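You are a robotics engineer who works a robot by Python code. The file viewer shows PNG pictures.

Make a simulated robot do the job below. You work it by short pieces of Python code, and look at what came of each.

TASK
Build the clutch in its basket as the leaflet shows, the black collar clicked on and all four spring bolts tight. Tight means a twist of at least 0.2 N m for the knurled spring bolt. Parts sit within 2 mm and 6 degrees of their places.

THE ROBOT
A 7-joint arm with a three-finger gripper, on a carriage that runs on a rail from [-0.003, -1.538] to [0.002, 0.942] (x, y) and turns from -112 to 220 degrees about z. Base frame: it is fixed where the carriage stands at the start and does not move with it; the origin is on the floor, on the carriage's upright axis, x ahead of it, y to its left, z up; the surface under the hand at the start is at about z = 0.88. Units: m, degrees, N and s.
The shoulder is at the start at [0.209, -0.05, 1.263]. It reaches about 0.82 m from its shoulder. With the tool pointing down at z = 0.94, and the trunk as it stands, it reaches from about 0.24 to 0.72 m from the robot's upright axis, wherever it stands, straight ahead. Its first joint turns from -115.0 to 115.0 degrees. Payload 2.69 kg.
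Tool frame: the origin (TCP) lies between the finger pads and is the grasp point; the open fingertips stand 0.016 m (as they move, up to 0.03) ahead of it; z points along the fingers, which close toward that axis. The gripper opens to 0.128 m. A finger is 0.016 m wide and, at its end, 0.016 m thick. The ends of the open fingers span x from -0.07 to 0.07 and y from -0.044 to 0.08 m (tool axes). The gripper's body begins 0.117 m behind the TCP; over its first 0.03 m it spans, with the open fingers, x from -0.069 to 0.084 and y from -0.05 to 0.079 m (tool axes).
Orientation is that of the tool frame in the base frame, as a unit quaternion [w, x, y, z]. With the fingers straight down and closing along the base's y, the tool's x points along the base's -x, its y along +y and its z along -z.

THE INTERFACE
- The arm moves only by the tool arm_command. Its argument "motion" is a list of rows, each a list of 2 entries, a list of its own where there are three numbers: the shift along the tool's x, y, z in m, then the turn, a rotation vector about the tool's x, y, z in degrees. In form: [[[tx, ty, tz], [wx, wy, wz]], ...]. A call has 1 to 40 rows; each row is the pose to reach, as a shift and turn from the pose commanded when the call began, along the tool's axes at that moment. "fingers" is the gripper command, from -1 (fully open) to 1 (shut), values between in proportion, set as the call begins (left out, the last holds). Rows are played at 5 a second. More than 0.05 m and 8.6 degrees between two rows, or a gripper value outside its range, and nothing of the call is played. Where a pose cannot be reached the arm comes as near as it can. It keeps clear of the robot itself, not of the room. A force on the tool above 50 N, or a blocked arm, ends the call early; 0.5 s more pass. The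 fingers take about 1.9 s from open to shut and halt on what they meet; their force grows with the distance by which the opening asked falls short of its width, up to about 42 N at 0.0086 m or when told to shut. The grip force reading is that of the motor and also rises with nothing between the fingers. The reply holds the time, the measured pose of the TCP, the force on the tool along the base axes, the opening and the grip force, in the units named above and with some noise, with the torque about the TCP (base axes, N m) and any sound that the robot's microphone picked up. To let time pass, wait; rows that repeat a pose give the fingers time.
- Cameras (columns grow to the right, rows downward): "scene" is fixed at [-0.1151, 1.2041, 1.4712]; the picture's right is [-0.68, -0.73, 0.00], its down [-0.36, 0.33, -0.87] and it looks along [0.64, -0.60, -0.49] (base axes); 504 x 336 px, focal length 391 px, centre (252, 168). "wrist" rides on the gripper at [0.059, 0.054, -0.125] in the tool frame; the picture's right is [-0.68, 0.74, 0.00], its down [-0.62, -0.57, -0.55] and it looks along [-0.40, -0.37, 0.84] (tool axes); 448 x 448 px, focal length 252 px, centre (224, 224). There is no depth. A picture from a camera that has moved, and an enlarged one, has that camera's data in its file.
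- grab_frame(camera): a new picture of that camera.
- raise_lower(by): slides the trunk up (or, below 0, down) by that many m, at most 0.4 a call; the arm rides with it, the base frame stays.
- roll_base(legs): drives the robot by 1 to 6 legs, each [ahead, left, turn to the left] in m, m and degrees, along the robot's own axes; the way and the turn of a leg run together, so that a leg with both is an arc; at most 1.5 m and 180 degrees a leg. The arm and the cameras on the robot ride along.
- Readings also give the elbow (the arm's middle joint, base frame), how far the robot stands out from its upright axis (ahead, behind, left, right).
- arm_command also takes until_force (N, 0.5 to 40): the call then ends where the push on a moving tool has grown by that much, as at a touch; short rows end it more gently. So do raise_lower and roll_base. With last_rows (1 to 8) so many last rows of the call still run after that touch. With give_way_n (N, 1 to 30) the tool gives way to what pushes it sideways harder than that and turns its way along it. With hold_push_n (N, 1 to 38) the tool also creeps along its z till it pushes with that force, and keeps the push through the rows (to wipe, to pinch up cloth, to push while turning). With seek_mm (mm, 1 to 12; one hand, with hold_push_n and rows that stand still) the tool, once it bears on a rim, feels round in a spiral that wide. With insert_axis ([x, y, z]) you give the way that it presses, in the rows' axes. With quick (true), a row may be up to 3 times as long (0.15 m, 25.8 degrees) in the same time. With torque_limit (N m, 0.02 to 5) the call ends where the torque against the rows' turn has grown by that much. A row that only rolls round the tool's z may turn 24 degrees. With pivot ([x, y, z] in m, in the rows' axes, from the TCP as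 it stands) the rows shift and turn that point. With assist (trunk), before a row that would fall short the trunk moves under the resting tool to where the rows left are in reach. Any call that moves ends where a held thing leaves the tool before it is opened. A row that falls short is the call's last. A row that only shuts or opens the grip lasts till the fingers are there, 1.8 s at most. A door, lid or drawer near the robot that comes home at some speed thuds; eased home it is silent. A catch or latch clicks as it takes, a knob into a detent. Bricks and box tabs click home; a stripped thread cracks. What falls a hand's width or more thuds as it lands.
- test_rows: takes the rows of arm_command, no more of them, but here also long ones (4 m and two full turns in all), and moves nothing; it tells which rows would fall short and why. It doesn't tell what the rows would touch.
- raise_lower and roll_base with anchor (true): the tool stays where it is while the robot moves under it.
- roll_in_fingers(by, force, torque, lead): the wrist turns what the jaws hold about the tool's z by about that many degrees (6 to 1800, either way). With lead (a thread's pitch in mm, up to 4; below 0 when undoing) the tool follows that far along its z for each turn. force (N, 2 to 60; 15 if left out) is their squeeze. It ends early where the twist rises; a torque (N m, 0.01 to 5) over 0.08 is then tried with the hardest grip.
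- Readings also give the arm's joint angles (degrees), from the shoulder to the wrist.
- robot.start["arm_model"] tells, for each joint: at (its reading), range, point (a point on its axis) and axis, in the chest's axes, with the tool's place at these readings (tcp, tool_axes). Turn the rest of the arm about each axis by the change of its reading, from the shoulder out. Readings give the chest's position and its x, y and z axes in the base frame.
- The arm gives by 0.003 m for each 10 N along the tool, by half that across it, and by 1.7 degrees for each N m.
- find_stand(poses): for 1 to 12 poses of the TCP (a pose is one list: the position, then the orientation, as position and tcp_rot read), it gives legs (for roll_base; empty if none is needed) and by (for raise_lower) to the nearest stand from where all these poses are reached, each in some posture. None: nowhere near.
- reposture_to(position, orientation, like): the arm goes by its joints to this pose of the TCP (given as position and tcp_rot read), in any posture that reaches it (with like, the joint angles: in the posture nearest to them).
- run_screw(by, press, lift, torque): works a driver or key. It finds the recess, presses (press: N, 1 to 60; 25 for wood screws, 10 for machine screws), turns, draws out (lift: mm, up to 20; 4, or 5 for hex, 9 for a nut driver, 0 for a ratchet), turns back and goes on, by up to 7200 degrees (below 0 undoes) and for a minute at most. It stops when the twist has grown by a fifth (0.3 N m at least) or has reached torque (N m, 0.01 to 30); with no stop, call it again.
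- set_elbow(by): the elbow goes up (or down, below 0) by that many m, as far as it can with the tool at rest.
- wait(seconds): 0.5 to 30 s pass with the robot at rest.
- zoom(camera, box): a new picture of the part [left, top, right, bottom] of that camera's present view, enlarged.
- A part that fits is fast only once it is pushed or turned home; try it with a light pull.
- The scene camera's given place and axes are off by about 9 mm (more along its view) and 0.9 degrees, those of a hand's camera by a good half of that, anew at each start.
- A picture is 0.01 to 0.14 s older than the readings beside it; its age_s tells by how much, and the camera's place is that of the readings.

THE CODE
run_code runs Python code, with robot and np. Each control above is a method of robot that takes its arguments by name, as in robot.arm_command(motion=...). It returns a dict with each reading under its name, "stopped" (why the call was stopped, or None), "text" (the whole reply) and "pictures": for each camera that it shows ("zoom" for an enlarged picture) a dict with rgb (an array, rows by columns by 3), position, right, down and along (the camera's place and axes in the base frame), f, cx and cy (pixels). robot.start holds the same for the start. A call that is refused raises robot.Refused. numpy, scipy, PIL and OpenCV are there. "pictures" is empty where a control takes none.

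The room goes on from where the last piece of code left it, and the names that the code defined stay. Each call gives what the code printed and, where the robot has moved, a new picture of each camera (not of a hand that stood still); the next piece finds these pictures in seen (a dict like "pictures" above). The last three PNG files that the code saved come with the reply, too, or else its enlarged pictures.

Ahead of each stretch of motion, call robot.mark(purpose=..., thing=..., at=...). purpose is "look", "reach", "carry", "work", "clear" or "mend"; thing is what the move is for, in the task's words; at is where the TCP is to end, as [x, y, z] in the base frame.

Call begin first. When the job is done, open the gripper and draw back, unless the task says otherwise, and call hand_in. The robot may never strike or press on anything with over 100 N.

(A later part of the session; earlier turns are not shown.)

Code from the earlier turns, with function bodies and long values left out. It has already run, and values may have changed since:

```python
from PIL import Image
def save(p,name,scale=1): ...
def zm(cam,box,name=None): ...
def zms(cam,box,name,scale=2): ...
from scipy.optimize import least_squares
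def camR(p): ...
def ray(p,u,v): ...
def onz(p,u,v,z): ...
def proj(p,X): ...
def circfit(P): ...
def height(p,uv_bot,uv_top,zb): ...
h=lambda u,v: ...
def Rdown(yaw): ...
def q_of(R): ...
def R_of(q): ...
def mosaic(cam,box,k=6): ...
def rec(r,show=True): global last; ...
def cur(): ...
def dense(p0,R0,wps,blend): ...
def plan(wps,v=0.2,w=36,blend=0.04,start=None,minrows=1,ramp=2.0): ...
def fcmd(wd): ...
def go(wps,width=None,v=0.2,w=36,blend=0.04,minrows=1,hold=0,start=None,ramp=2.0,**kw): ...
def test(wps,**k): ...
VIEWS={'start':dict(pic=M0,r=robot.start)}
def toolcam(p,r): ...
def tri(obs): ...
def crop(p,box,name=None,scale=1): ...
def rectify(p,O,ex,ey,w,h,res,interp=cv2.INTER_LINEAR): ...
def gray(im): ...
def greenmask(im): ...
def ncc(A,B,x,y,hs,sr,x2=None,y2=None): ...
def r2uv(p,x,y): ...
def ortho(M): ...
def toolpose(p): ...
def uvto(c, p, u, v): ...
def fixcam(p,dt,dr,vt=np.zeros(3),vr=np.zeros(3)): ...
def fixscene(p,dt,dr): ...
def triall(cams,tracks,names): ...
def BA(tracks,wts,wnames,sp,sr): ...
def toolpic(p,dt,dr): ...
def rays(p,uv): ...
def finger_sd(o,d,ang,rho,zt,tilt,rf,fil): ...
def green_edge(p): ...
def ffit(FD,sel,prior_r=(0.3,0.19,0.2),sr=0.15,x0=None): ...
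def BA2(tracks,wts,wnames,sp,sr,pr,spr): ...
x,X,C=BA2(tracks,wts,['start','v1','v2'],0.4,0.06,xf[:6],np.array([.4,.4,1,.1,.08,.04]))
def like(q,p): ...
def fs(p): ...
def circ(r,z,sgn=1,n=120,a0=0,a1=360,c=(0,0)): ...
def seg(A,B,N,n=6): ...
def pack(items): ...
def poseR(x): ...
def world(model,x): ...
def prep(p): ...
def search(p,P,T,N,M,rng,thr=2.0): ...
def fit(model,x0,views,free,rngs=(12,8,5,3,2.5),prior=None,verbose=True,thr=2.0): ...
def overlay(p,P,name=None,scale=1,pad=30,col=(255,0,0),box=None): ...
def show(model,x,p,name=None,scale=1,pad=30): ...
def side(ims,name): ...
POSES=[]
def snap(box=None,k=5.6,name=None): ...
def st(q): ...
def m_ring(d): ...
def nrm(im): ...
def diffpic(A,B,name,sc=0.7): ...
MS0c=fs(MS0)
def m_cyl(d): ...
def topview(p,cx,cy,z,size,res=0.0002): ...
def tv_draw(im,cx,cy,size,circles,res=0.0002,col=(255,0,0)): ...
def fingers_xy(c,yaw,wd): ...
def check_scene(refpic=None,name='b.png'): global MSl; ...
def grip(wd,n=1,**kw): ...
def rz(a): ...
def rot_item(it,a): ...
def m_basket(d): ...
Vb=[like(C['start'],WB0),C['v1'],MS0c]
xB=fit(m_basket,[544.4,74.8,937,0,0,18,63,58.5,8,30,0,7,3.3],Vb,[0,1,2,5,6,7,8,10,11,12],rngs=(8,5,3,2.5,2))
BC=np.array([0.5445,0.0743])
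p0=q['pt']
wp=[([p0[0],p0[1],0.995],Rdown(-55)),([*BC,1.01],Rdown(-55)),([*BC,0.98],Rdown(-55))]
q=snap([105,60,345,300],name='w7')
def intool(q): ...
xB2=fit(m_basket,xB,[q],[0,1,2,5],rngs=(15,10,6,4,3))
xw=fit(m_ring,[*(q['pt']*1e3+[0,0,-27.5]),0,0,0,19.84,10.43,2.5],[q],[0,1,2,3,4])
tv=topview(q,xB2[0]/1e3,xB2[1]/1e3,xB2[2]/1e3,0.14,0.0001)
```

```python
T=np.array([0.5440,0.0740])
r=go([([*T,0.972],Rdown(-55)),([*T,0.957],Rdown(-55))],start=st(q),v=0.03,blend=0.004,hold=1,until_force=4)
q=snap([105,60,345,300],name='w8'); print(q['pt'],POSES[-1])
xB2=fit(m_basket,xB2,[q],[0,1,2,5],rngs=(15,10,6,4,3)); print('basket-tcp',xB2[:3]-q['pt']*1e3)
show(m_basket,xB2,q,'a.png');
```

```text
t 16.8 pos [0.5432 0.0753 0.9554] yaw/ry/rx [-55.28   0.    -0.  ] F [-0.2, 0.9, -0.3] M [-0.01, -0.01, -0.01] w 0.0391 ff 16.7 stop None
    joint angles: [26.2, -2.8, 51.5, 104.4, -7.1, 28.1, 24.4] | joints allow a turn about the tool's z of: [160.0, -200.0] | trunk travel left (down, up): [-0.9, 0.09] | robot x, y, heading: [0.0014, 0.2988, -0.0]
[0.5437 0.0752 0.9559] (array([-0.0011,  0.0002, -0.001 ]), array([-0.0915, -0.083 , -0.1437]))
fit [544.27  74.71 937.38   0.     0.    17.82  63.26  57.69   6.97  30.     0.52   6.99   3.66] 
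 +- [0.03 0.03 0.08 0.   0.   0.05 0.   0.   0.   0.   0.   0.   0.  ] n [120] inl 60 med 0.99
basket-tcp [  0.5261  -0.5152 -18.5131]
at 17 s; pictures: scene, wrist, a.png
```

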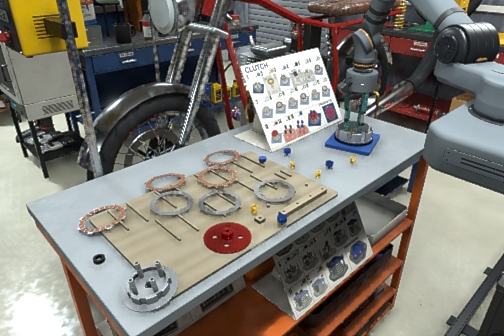

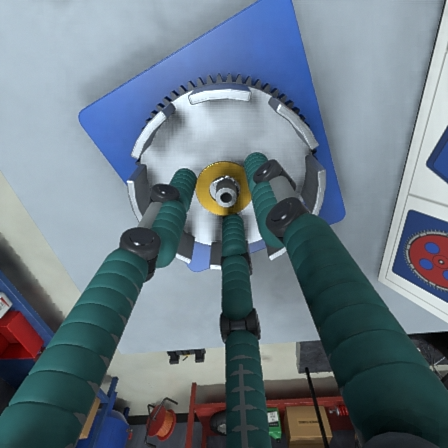

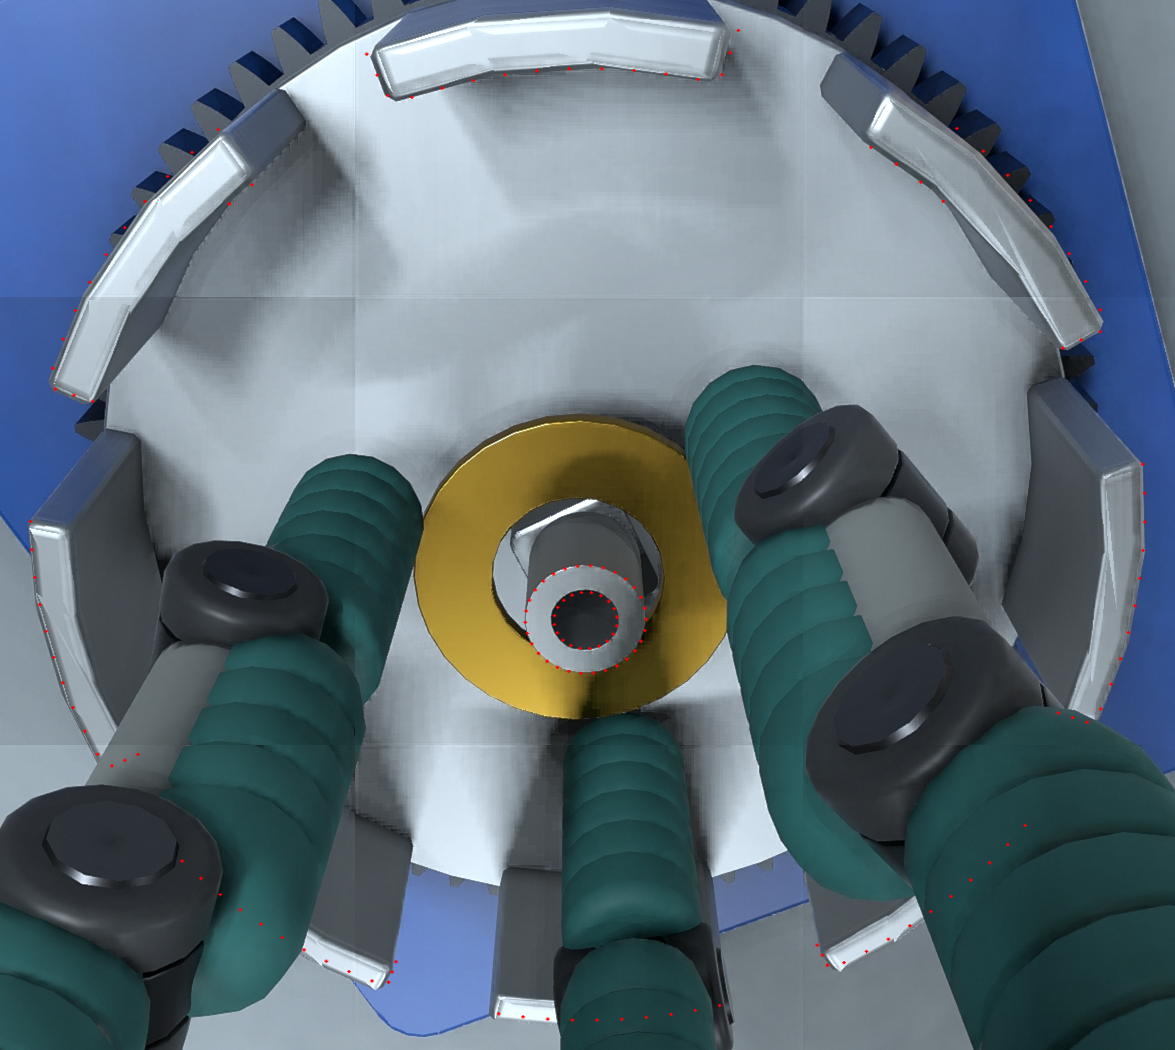

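```python
T=xB2[:2]*1e-3+[0.0001,0]
r=go([([*T,0.952],Rdown(-55)),([*T,0.935],Rdown(-55))],start=st(q),v=0.009,blend=0.002,ramp=1,until_force=2.5)
q=snap([145,115,305,275],name='w9'); print(q['pt'],POSES[-1]); save(q,'a.png')
```

```text
t 19.7 pos [0.544  0.0745 0.9408] yaw/ry/rx [-54.62   0.26   0.  ] F [-0.8, 0.4, 0.2] M [-0.01, 0.0, 0.0] w 0.0391 ff 16.3 stop stopped in row 12: the force on the tool changed by as much as was asked; the commanded pose now lies on the row's line, as far along as the tool got
    joint angles: [26.1, -2.7, 54.3, 103.4, -6.6, 26.0, 24.5] | joints allow a turn about the tool's z of: [160.0, -200.0] | trunk travel left (down, up): [-0.9, 0.09] | robot x, y, heading: [0.0014, 0.2988, -0.0] | stopped in row 12: the force on the tool changed by as much as was asked; the commanded pose now lies on the row's line, as far along as the tool got
[0.5442 0.0746 0.9408] (array([-0.0005, -0.0003, -0.    ]), array([-0.0018,  0.0578,  0.1388]))
at 20 s; pictures: scene, wrist, a.png
```

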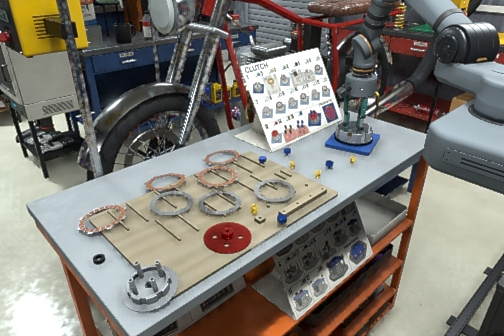

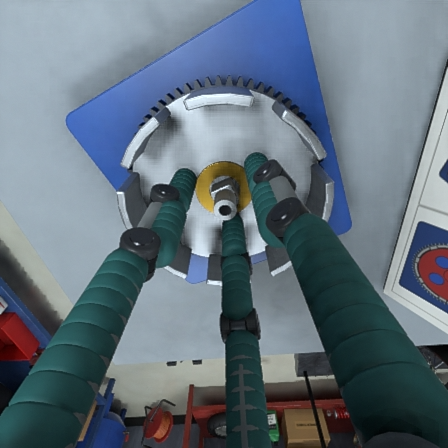

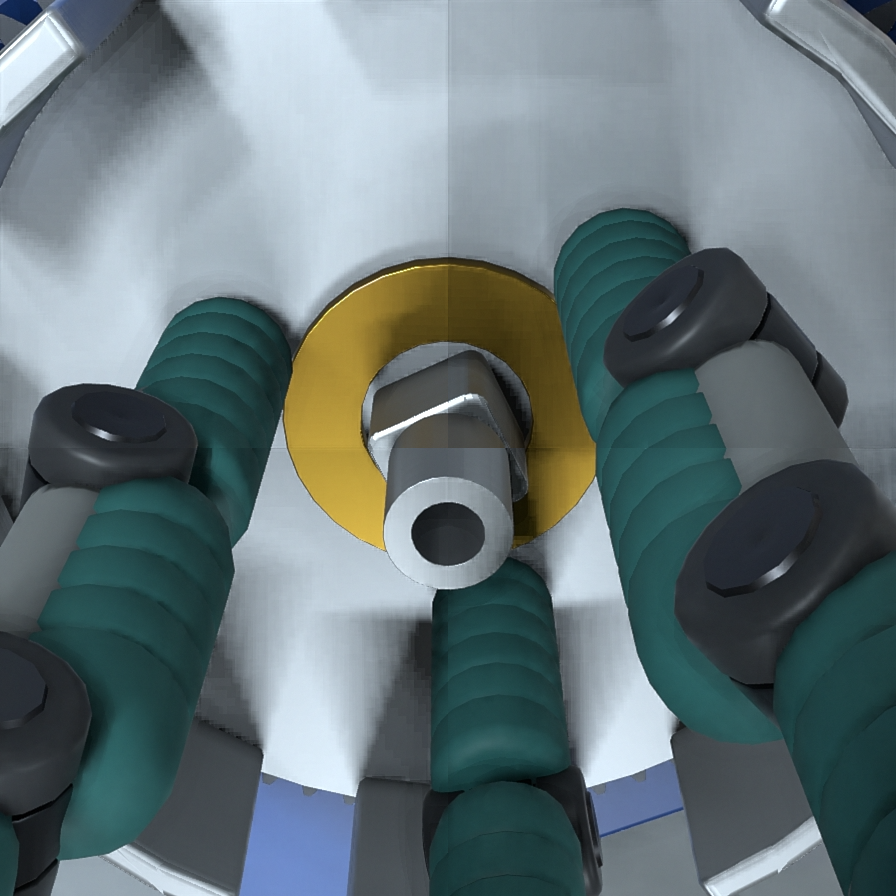

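```python
hb=crop(MS0c,[660,1500,1130,1920],'a.png',3)
```

```text
at 20 s; pictures: a.png
```

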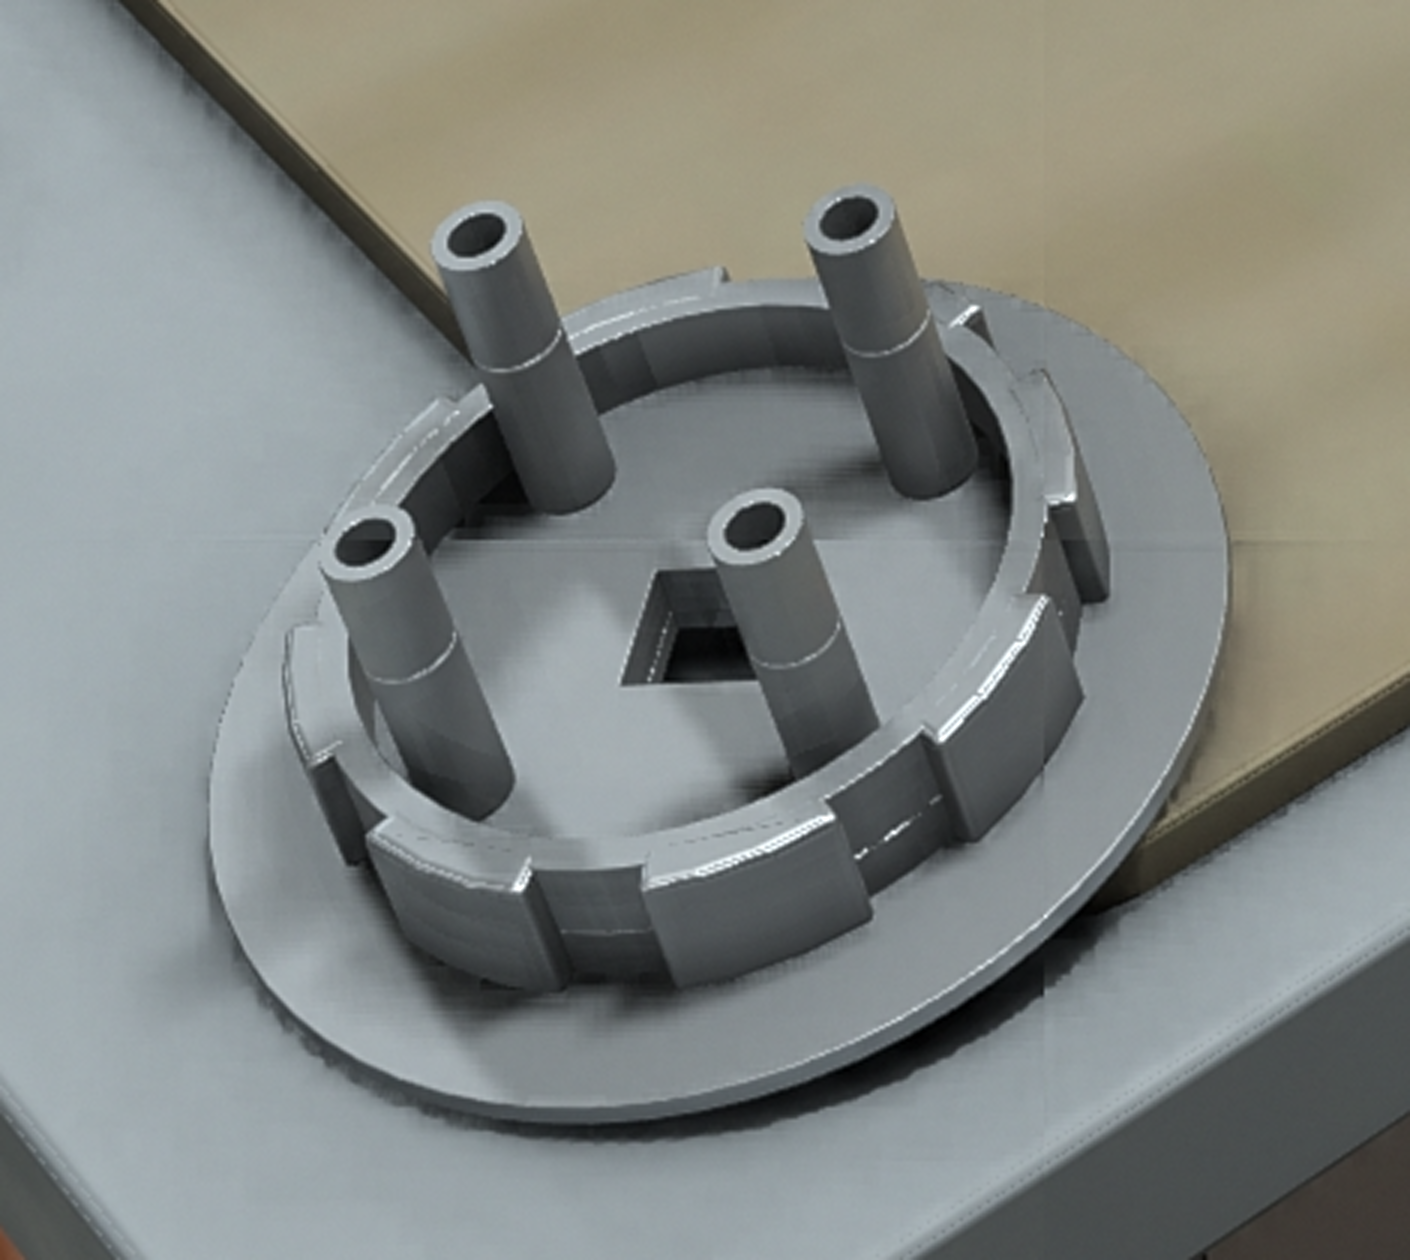

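```python
def m_hub(d):
    Rf,tf,Rr,Rg,Rin,Hd,gw,Rp,rp,rh,Hp,zf,sq=np.array(d[:13])*1e-3
    it=[circ(Rf,0,1,120)+(0,),circ(Rf,-tf,1,120)+(1,),circ(Rin,Hd,-1,90)+(0,)]
    ag=np.degrees(np.arcsin(gw/Rr))
    one=[circ(Rr,Hd,1,8,ag+3,45-ag-3)+(-1,),circ(Rr,0,1,8,ag+3,45-ag-3)+(1,),circ(Rg,Hd,1,4,-ag+2,ag-2)+(0,)]
    for s in (1,-1): one.append(seg([np.sqrt(Rg**2-gw**2),s*gw,Hd],[np.sqrt(Rr**2-gw**2),s*gw,Hd],[0,-s,0],2)+(-1,))
    for k_ in range(8): it+=[rot_item(o,45*k_) for o in one]
    for k_ in range(4):
        c_=Rp*np.array([np.cos(np.radians(45+90*k_)),np.sin(np.radians(45+90*k_))])
        it+=[circ(rp,Hp,1,24,c=c_)+(0,),circ(rh,Hp,-1,16,c=c_)+(0,)]
        it.append(rot_item(seg([sq,-sq,zf],[sq,sq,zf],[-1,0,0],8)+(0,),90*k_))
    return pack(it)
# first guess from clicked points
clk={'posts':[(478,235),(850,219),(756,525),(367,543)]}
def hubres(y):
    x_=np.r_[y[:6]]; R=poseR(x_); c_=x_[:3]*1e-3; Hp,Hd,zf=y[6]*1e-3,y[7]*1e-3,y[8]*1e-3; Rp=y[9]*1e-3; sq=y[10]*1e-3; out=[]
    for a,uv in zip([45,-45,-135,135],clk['posts']): out+=list(proj(hb,c_+R@[Rp*np.cos(np.radians(a)),Rp*np.sin(np.radians(a)),Hp])[0]-uv)
    for P,uv in [((sq,sq,zf),(656,572)),((-sq,sq,zf),(620,686))]: out+=list(proj(hb,c_+R@P)[0]-uv)
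    def onplane(uv,z):
        o,d=ray(hb,*uv); o=R.T@(o-c_); d=R.T@d; return (o+d*(z-o[2])/d[2])
    for uv in [(210,800),(300,1010),(560,1105),(850,1040),(1120,830),(1230,570),(1150,360),(960,283),(260,630)]: out.append((np.hypot(*onplane(uv,0)[:2])-0.056)*1e4)
    for uv in [(1015,490),(940,705),(780,803),(590,838),(400,777),(700,312),(600,350),(430,465)]: out.append((np.hypot(*onplane(uv,Hd)[:2])-y[11]*1e-3)*1e4)
    for uv in [(690,987),(872,915),(975,843),(1084,697),(1108,595),(555,992)]: out.append((np.hypot(*onplane(uv,0)[:2])-y[12]*1e-3)*1e4)
    for uv in [(652,890),(835,820),(942,742),(1048,598),(1076,500),(522,893)]: out.append((np.hypot(*onplane(uv,Hd-0.0005)[:2])-y[12]*1e-3)*1e4)
    return np.array(out)
s=least_squares(hubres,[420,965,892,0,0,-45,48,18,9,29,7.7,36,42.5]); print(s.x.round(2),np.abs(s.fun).max())
y=s.x
xH=np.r_[y[:6],56,3,y[12],39.3,y[11],y[7],5.2,y[9],4.75,2.75,y[6],y[8],y[10]]
xH=fit(m_hub,xH,[MS0c],[0,1,2,3,4,5,7,8,9,10,11,12,13,14,15,16,17,18],rngs=(4,3,2,2),prior={2:(y[2],3)})
show(m_hub,xH,MS0c,'a.png',scale=3);
```

```text
[425.48 962.53 890.28  -8.27   0.31 -45.81  46.92  16.41   6.5   29.59   7.96  36.69  42.4 ] 19.863348958658598
fit [425.86 962.62 889.5   -8.25   0.03 -45.83  56.     2.68  42.56  40.01  36.04  17.63   6.35  29.56   4.93   3.06  47.58   7.16   7.79] 
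 +- [0.45 0.2  0.49 0.06 0.08 0.08 0.   0.12 0.08 0.08 0.05 0.1  0.14 0.05 0.04 0.05 0.12 0.14 0.09] n [531] inl 496 med 0.16
at 20 s; pictures: a.png
```

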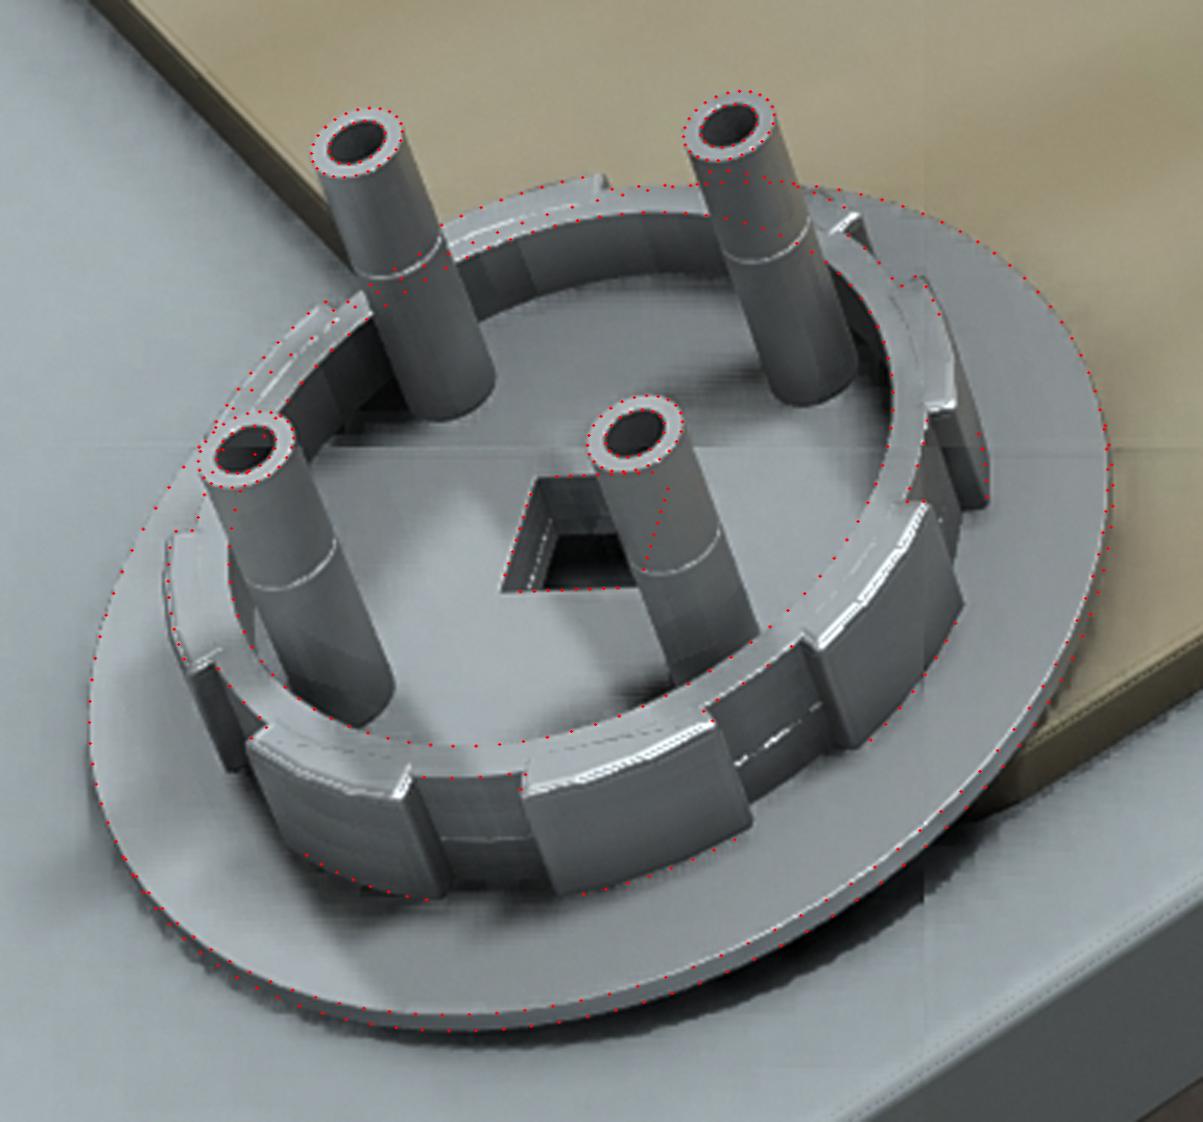

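```python
def release_go(wd,wps,start=None,**k):
    pk={a:k.pop(a) for a in list(k) if a in('v','w','blend','minrows','ramp')}
    hold=k.pop('hold',1)
    rows=plan(wps,start=start,**pk); rows=[[[0,0,0],[0,0,0]]]+rows+[rows[-1]]*hold
    return rec(robot.arm_command(motion=rows,fingers=fcmd(wd),**k))
p0=q['pt']
wp=[([p0[0],p0[1],1.03],Rdown(-55)),([0.40,0.35,1.08],Rdown(-55)),([0.34,0.60,1.08],Rdown(-55))]
print(test(wp,blend=0.045))
robot.mark(purpose='clear',thing='brass washer',at=[0.34,0.60,1.08])
r=release_go(0.05,wp,start=st(q),blend=0.045)
q=snap([0,0,448,448],4,name='f1'); save(q,'a.png',0.8)
```

```text
every row is in reach
t 24.6 pos [0.3414 0.5982 1.0826] yaw/ry/rx [-55.18  -0.42   0.3 ] F [-0.6, 0.1, -0.8] M [0.02, -0.01, -0.01] w 0.0495 ff 0.0 stop None
    joint angles: [-3.7, -64.0, 24.4, 119.1, -11.3, 41.9, 112.2] | joints allow a turn about the tool's z of: [60.0, -280.0] | trunk travel left (down, up): [-0.9, 0.09] | robot x, y, heading: [0.0014, 0.2988, -0.0]
at 25 s; pictures: scene, wrist, a.png
```

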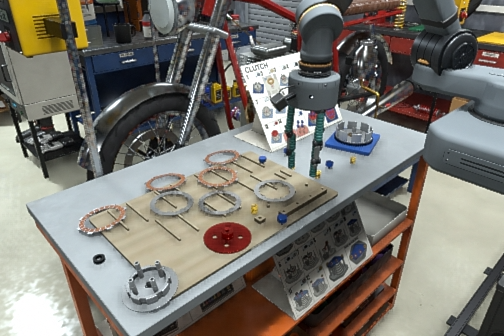

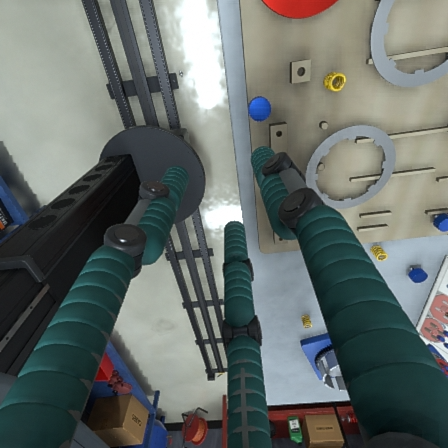

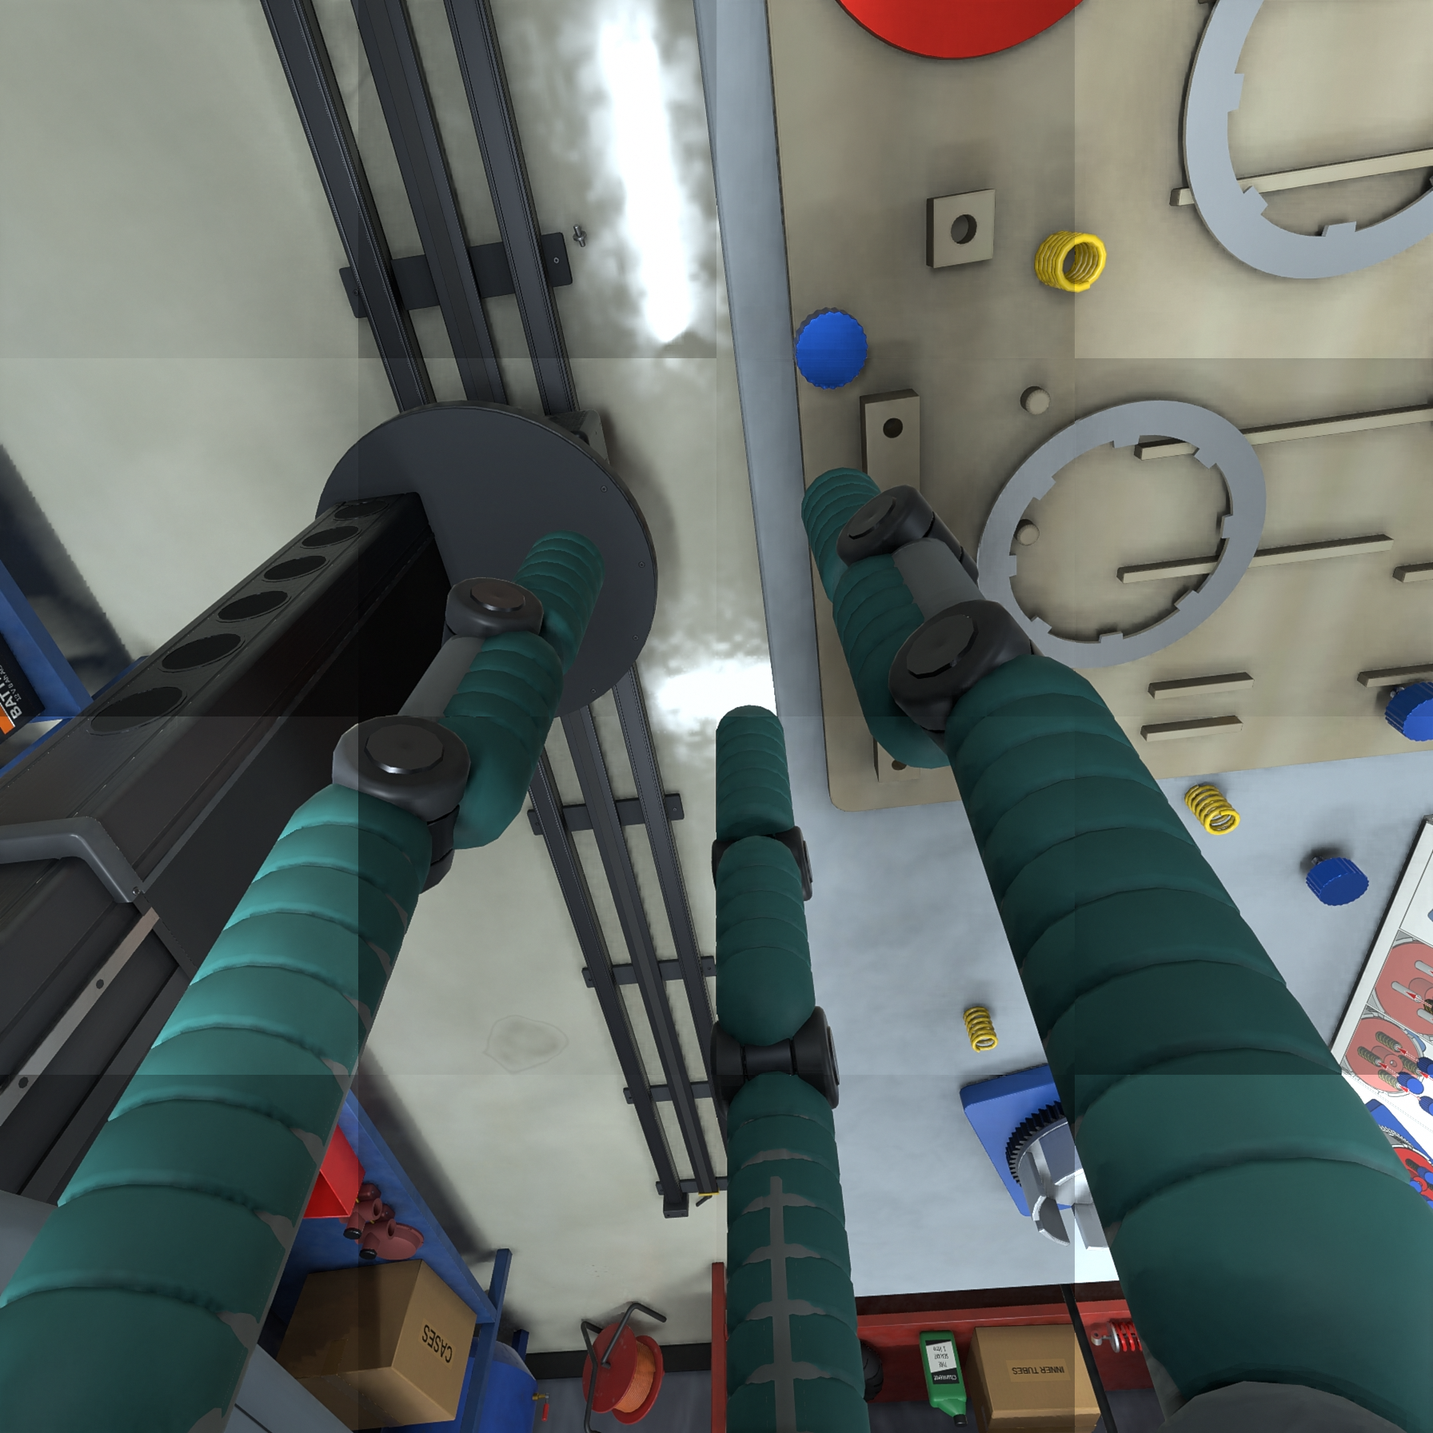

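```python
qf=q
z1=snap([141,34,221,114],name='f1z'); save(z1,'a.png',2)
z2=snap([140,100,220,180]); save(z2,'b.png',2)
k=1/0.8
print('pin',onz(q,580*k,236*k,0.005),'sleeper',onz(q,564*k,232*k,0.01),onz(q,572*k,283*k,0.01),onz(q,340*k,269*k,0.01),'block',onz(q,598*k,412*k,0.06),onz(q,549*k,415*k,0.06))
for z_ in (0.06,0.08,0.1): print(z_,circfit([onz(q,u*k,v*k,z_) for u,v in [(318,505),(360,436),(460,402),(560,425),(630,495),(657,580),(634,665),(575,708)]])[:2])
sg=fs(zm('scene',[378,252,504,336])); save(sg,'c.png',2)
```

```text
pin [0.1697 0.6505 0.005 ] sleeper [0.1513 0.6578 0.01  ] [0.1478 0.6001 0.01  ] [-0.1486  0.6579  0.01  ] block [0.1547 0.4459 0.06  ] [0.0874 0.4513 0.06  ]
0.06 (array([-0.0632,  0.2293]), np.float64(0.25920073751719713))
0.08 (array([-0.056,  0.237]), np.float64(0.25469606816755974))
0.1 (array([-0.0488,  0.2447]), np.float64(0.2501913988179218))
at 25 s; pictures: a.png, b.png, c.png
```

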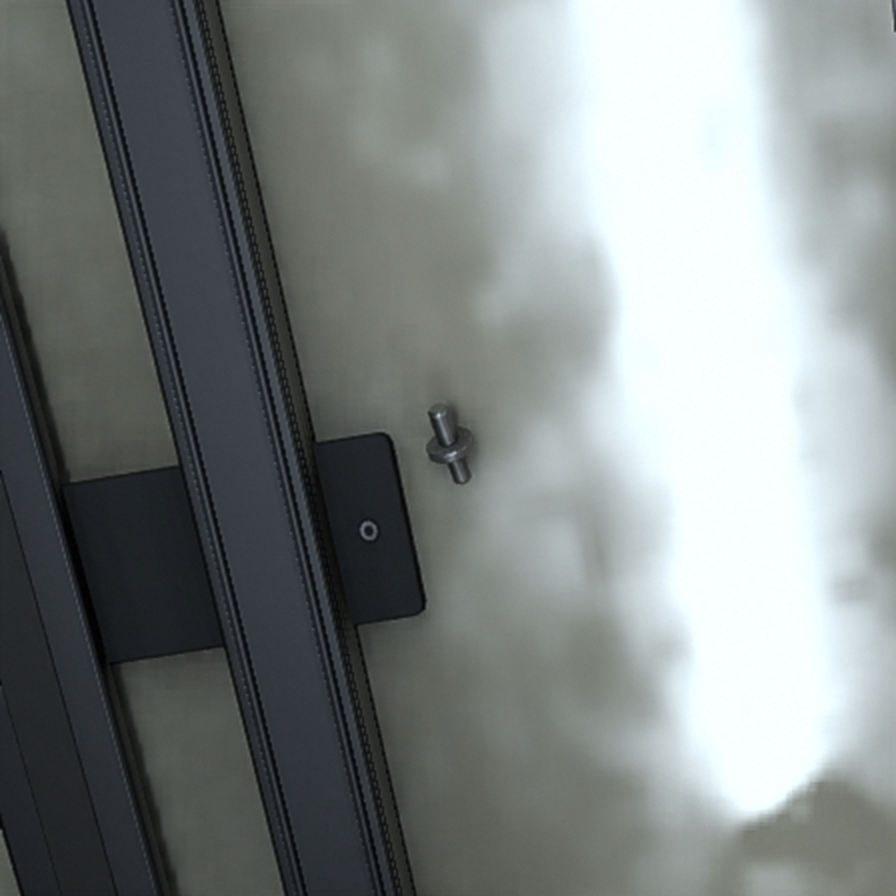

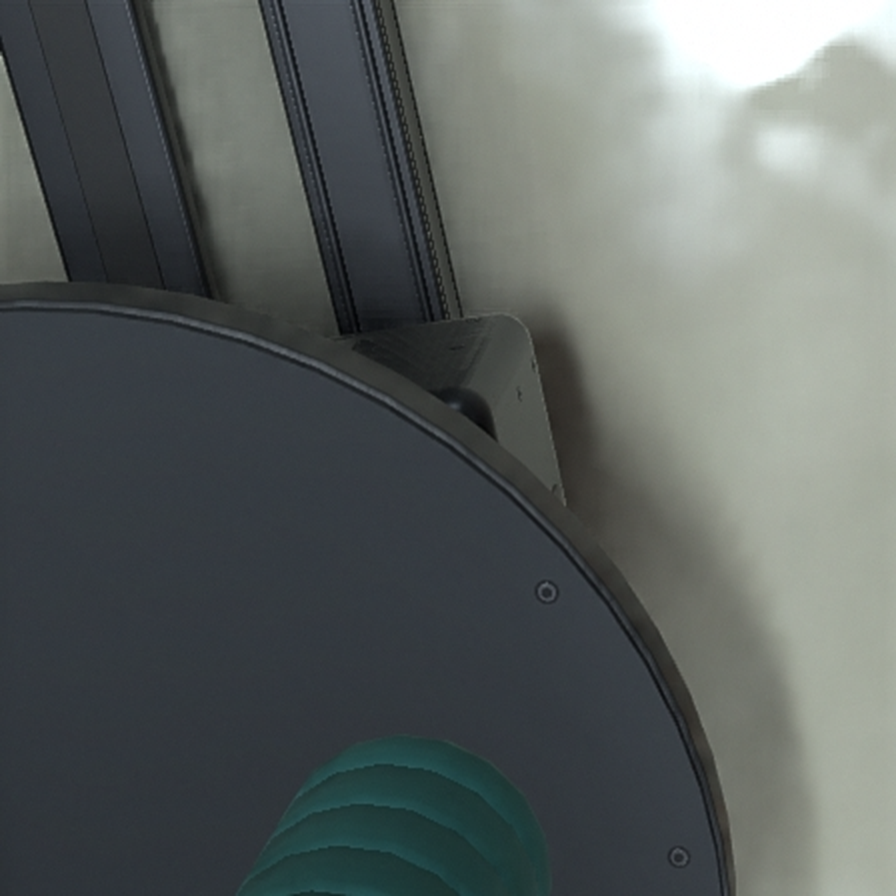

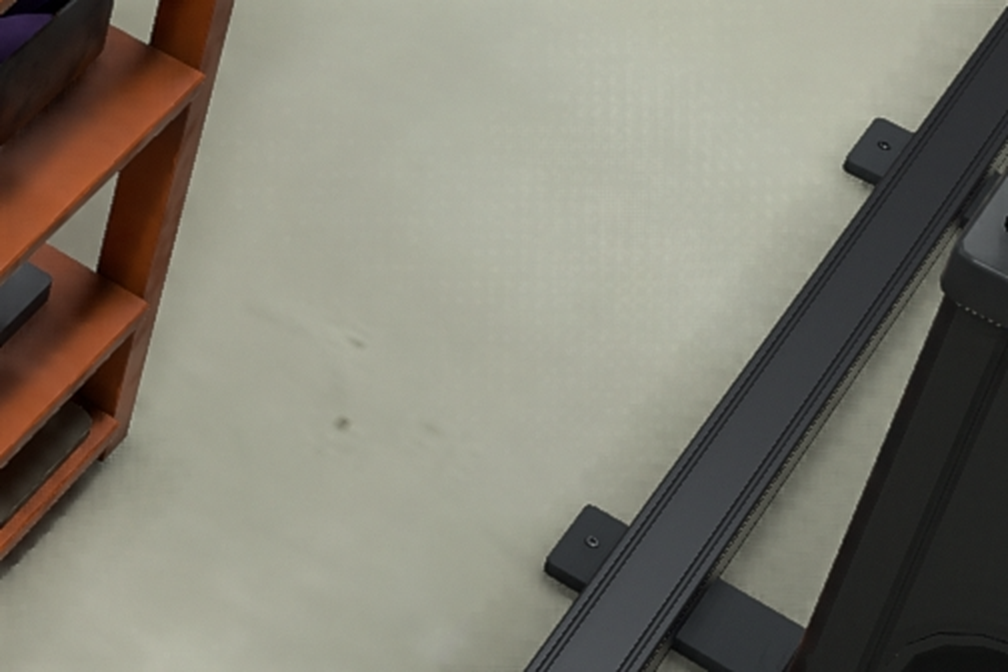

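```python
crop(MS0c,[2350,1700,3024,2016],'a.png',2)
crop(C['start'],[200,0,800,330],'b.png',2.5)
crop(VIEWS['w7'],[0,0,10,10])
crop(qf,[380,450,900,1100],'c.png',2);
```

```text
at 25 s; pictures: a.png, b.png, c.png
```

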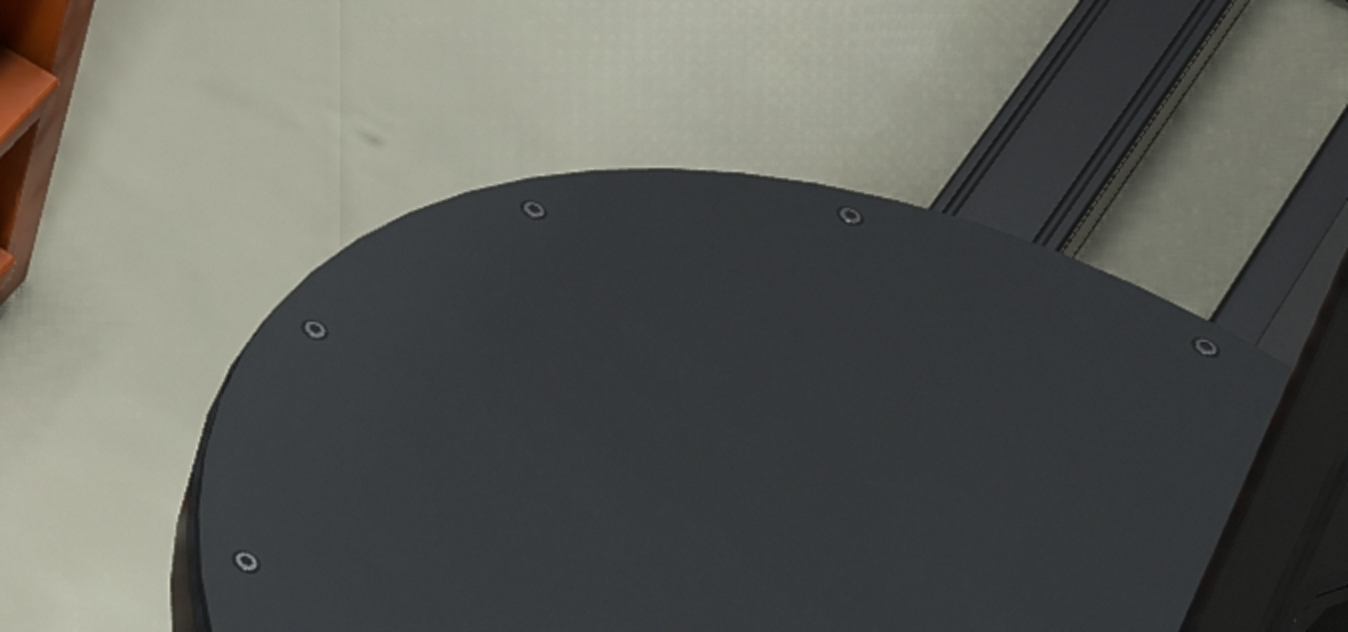

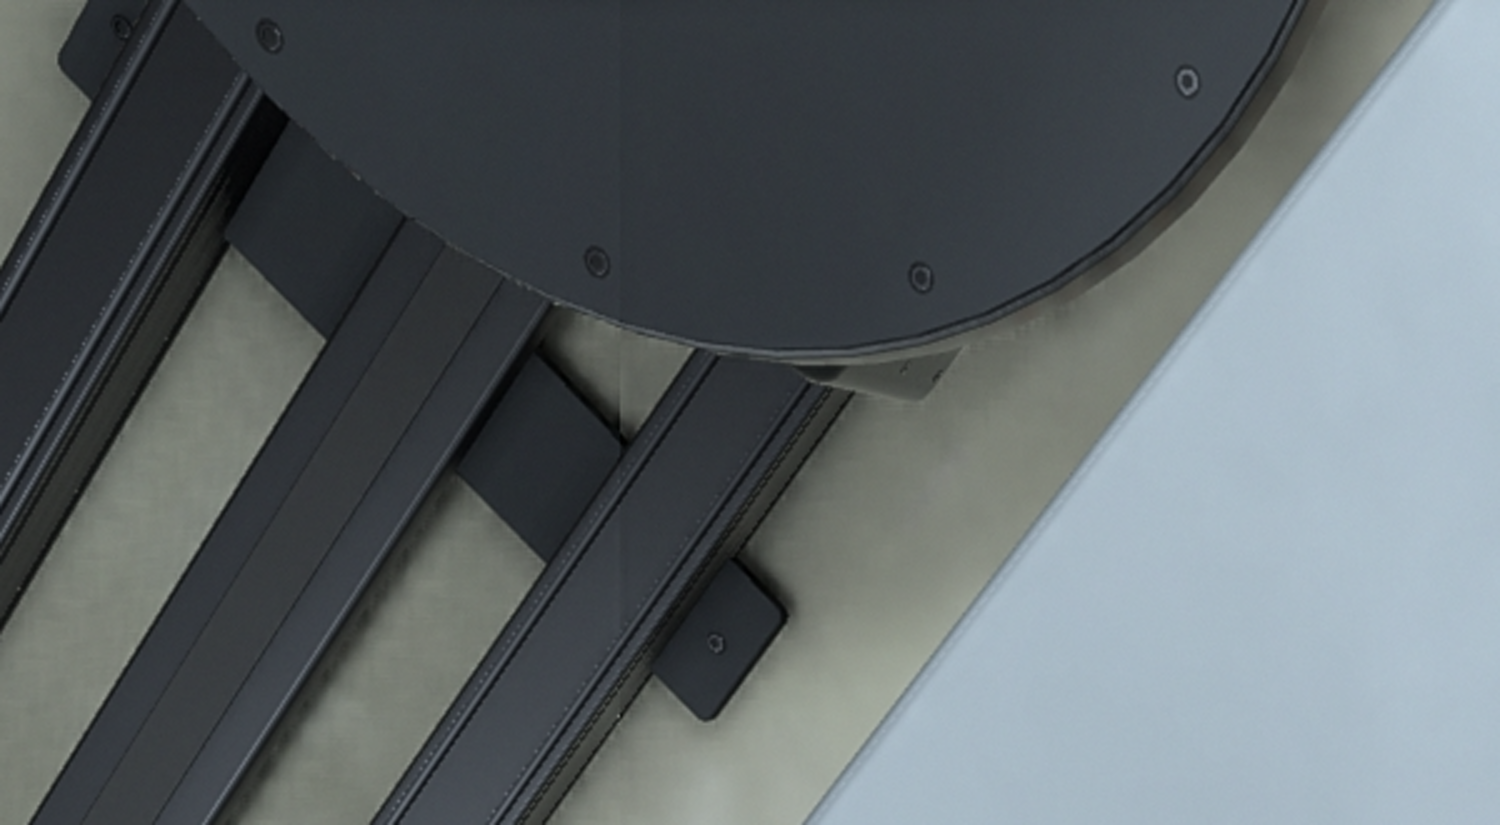

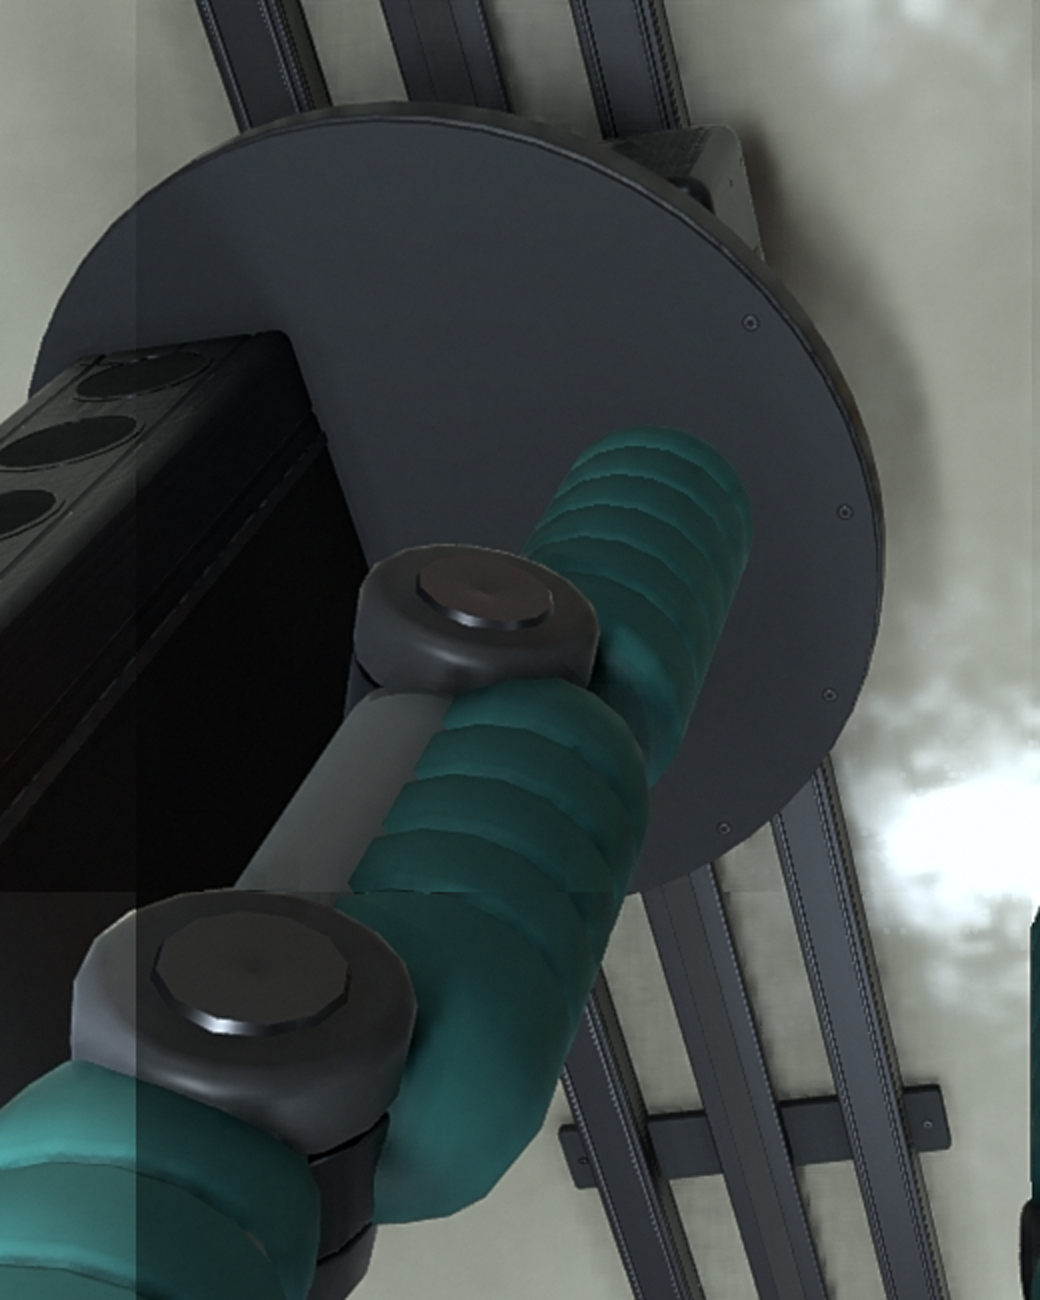

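```python
pc=crop(MS0c,[1900,1100,1990,1200],None,8); pf=crop(z1,[190,185,260,255],None,11)
side([pc['rgb'],pf['rgb']],'a.png')
crop(MS0c,[1500,1260,1620,1370],'b.png',7); crop(qf,[1130,210,1270,360],'c.png',6);
```

```text
at 25 s; pictures: a.png, b.png, c.png
```

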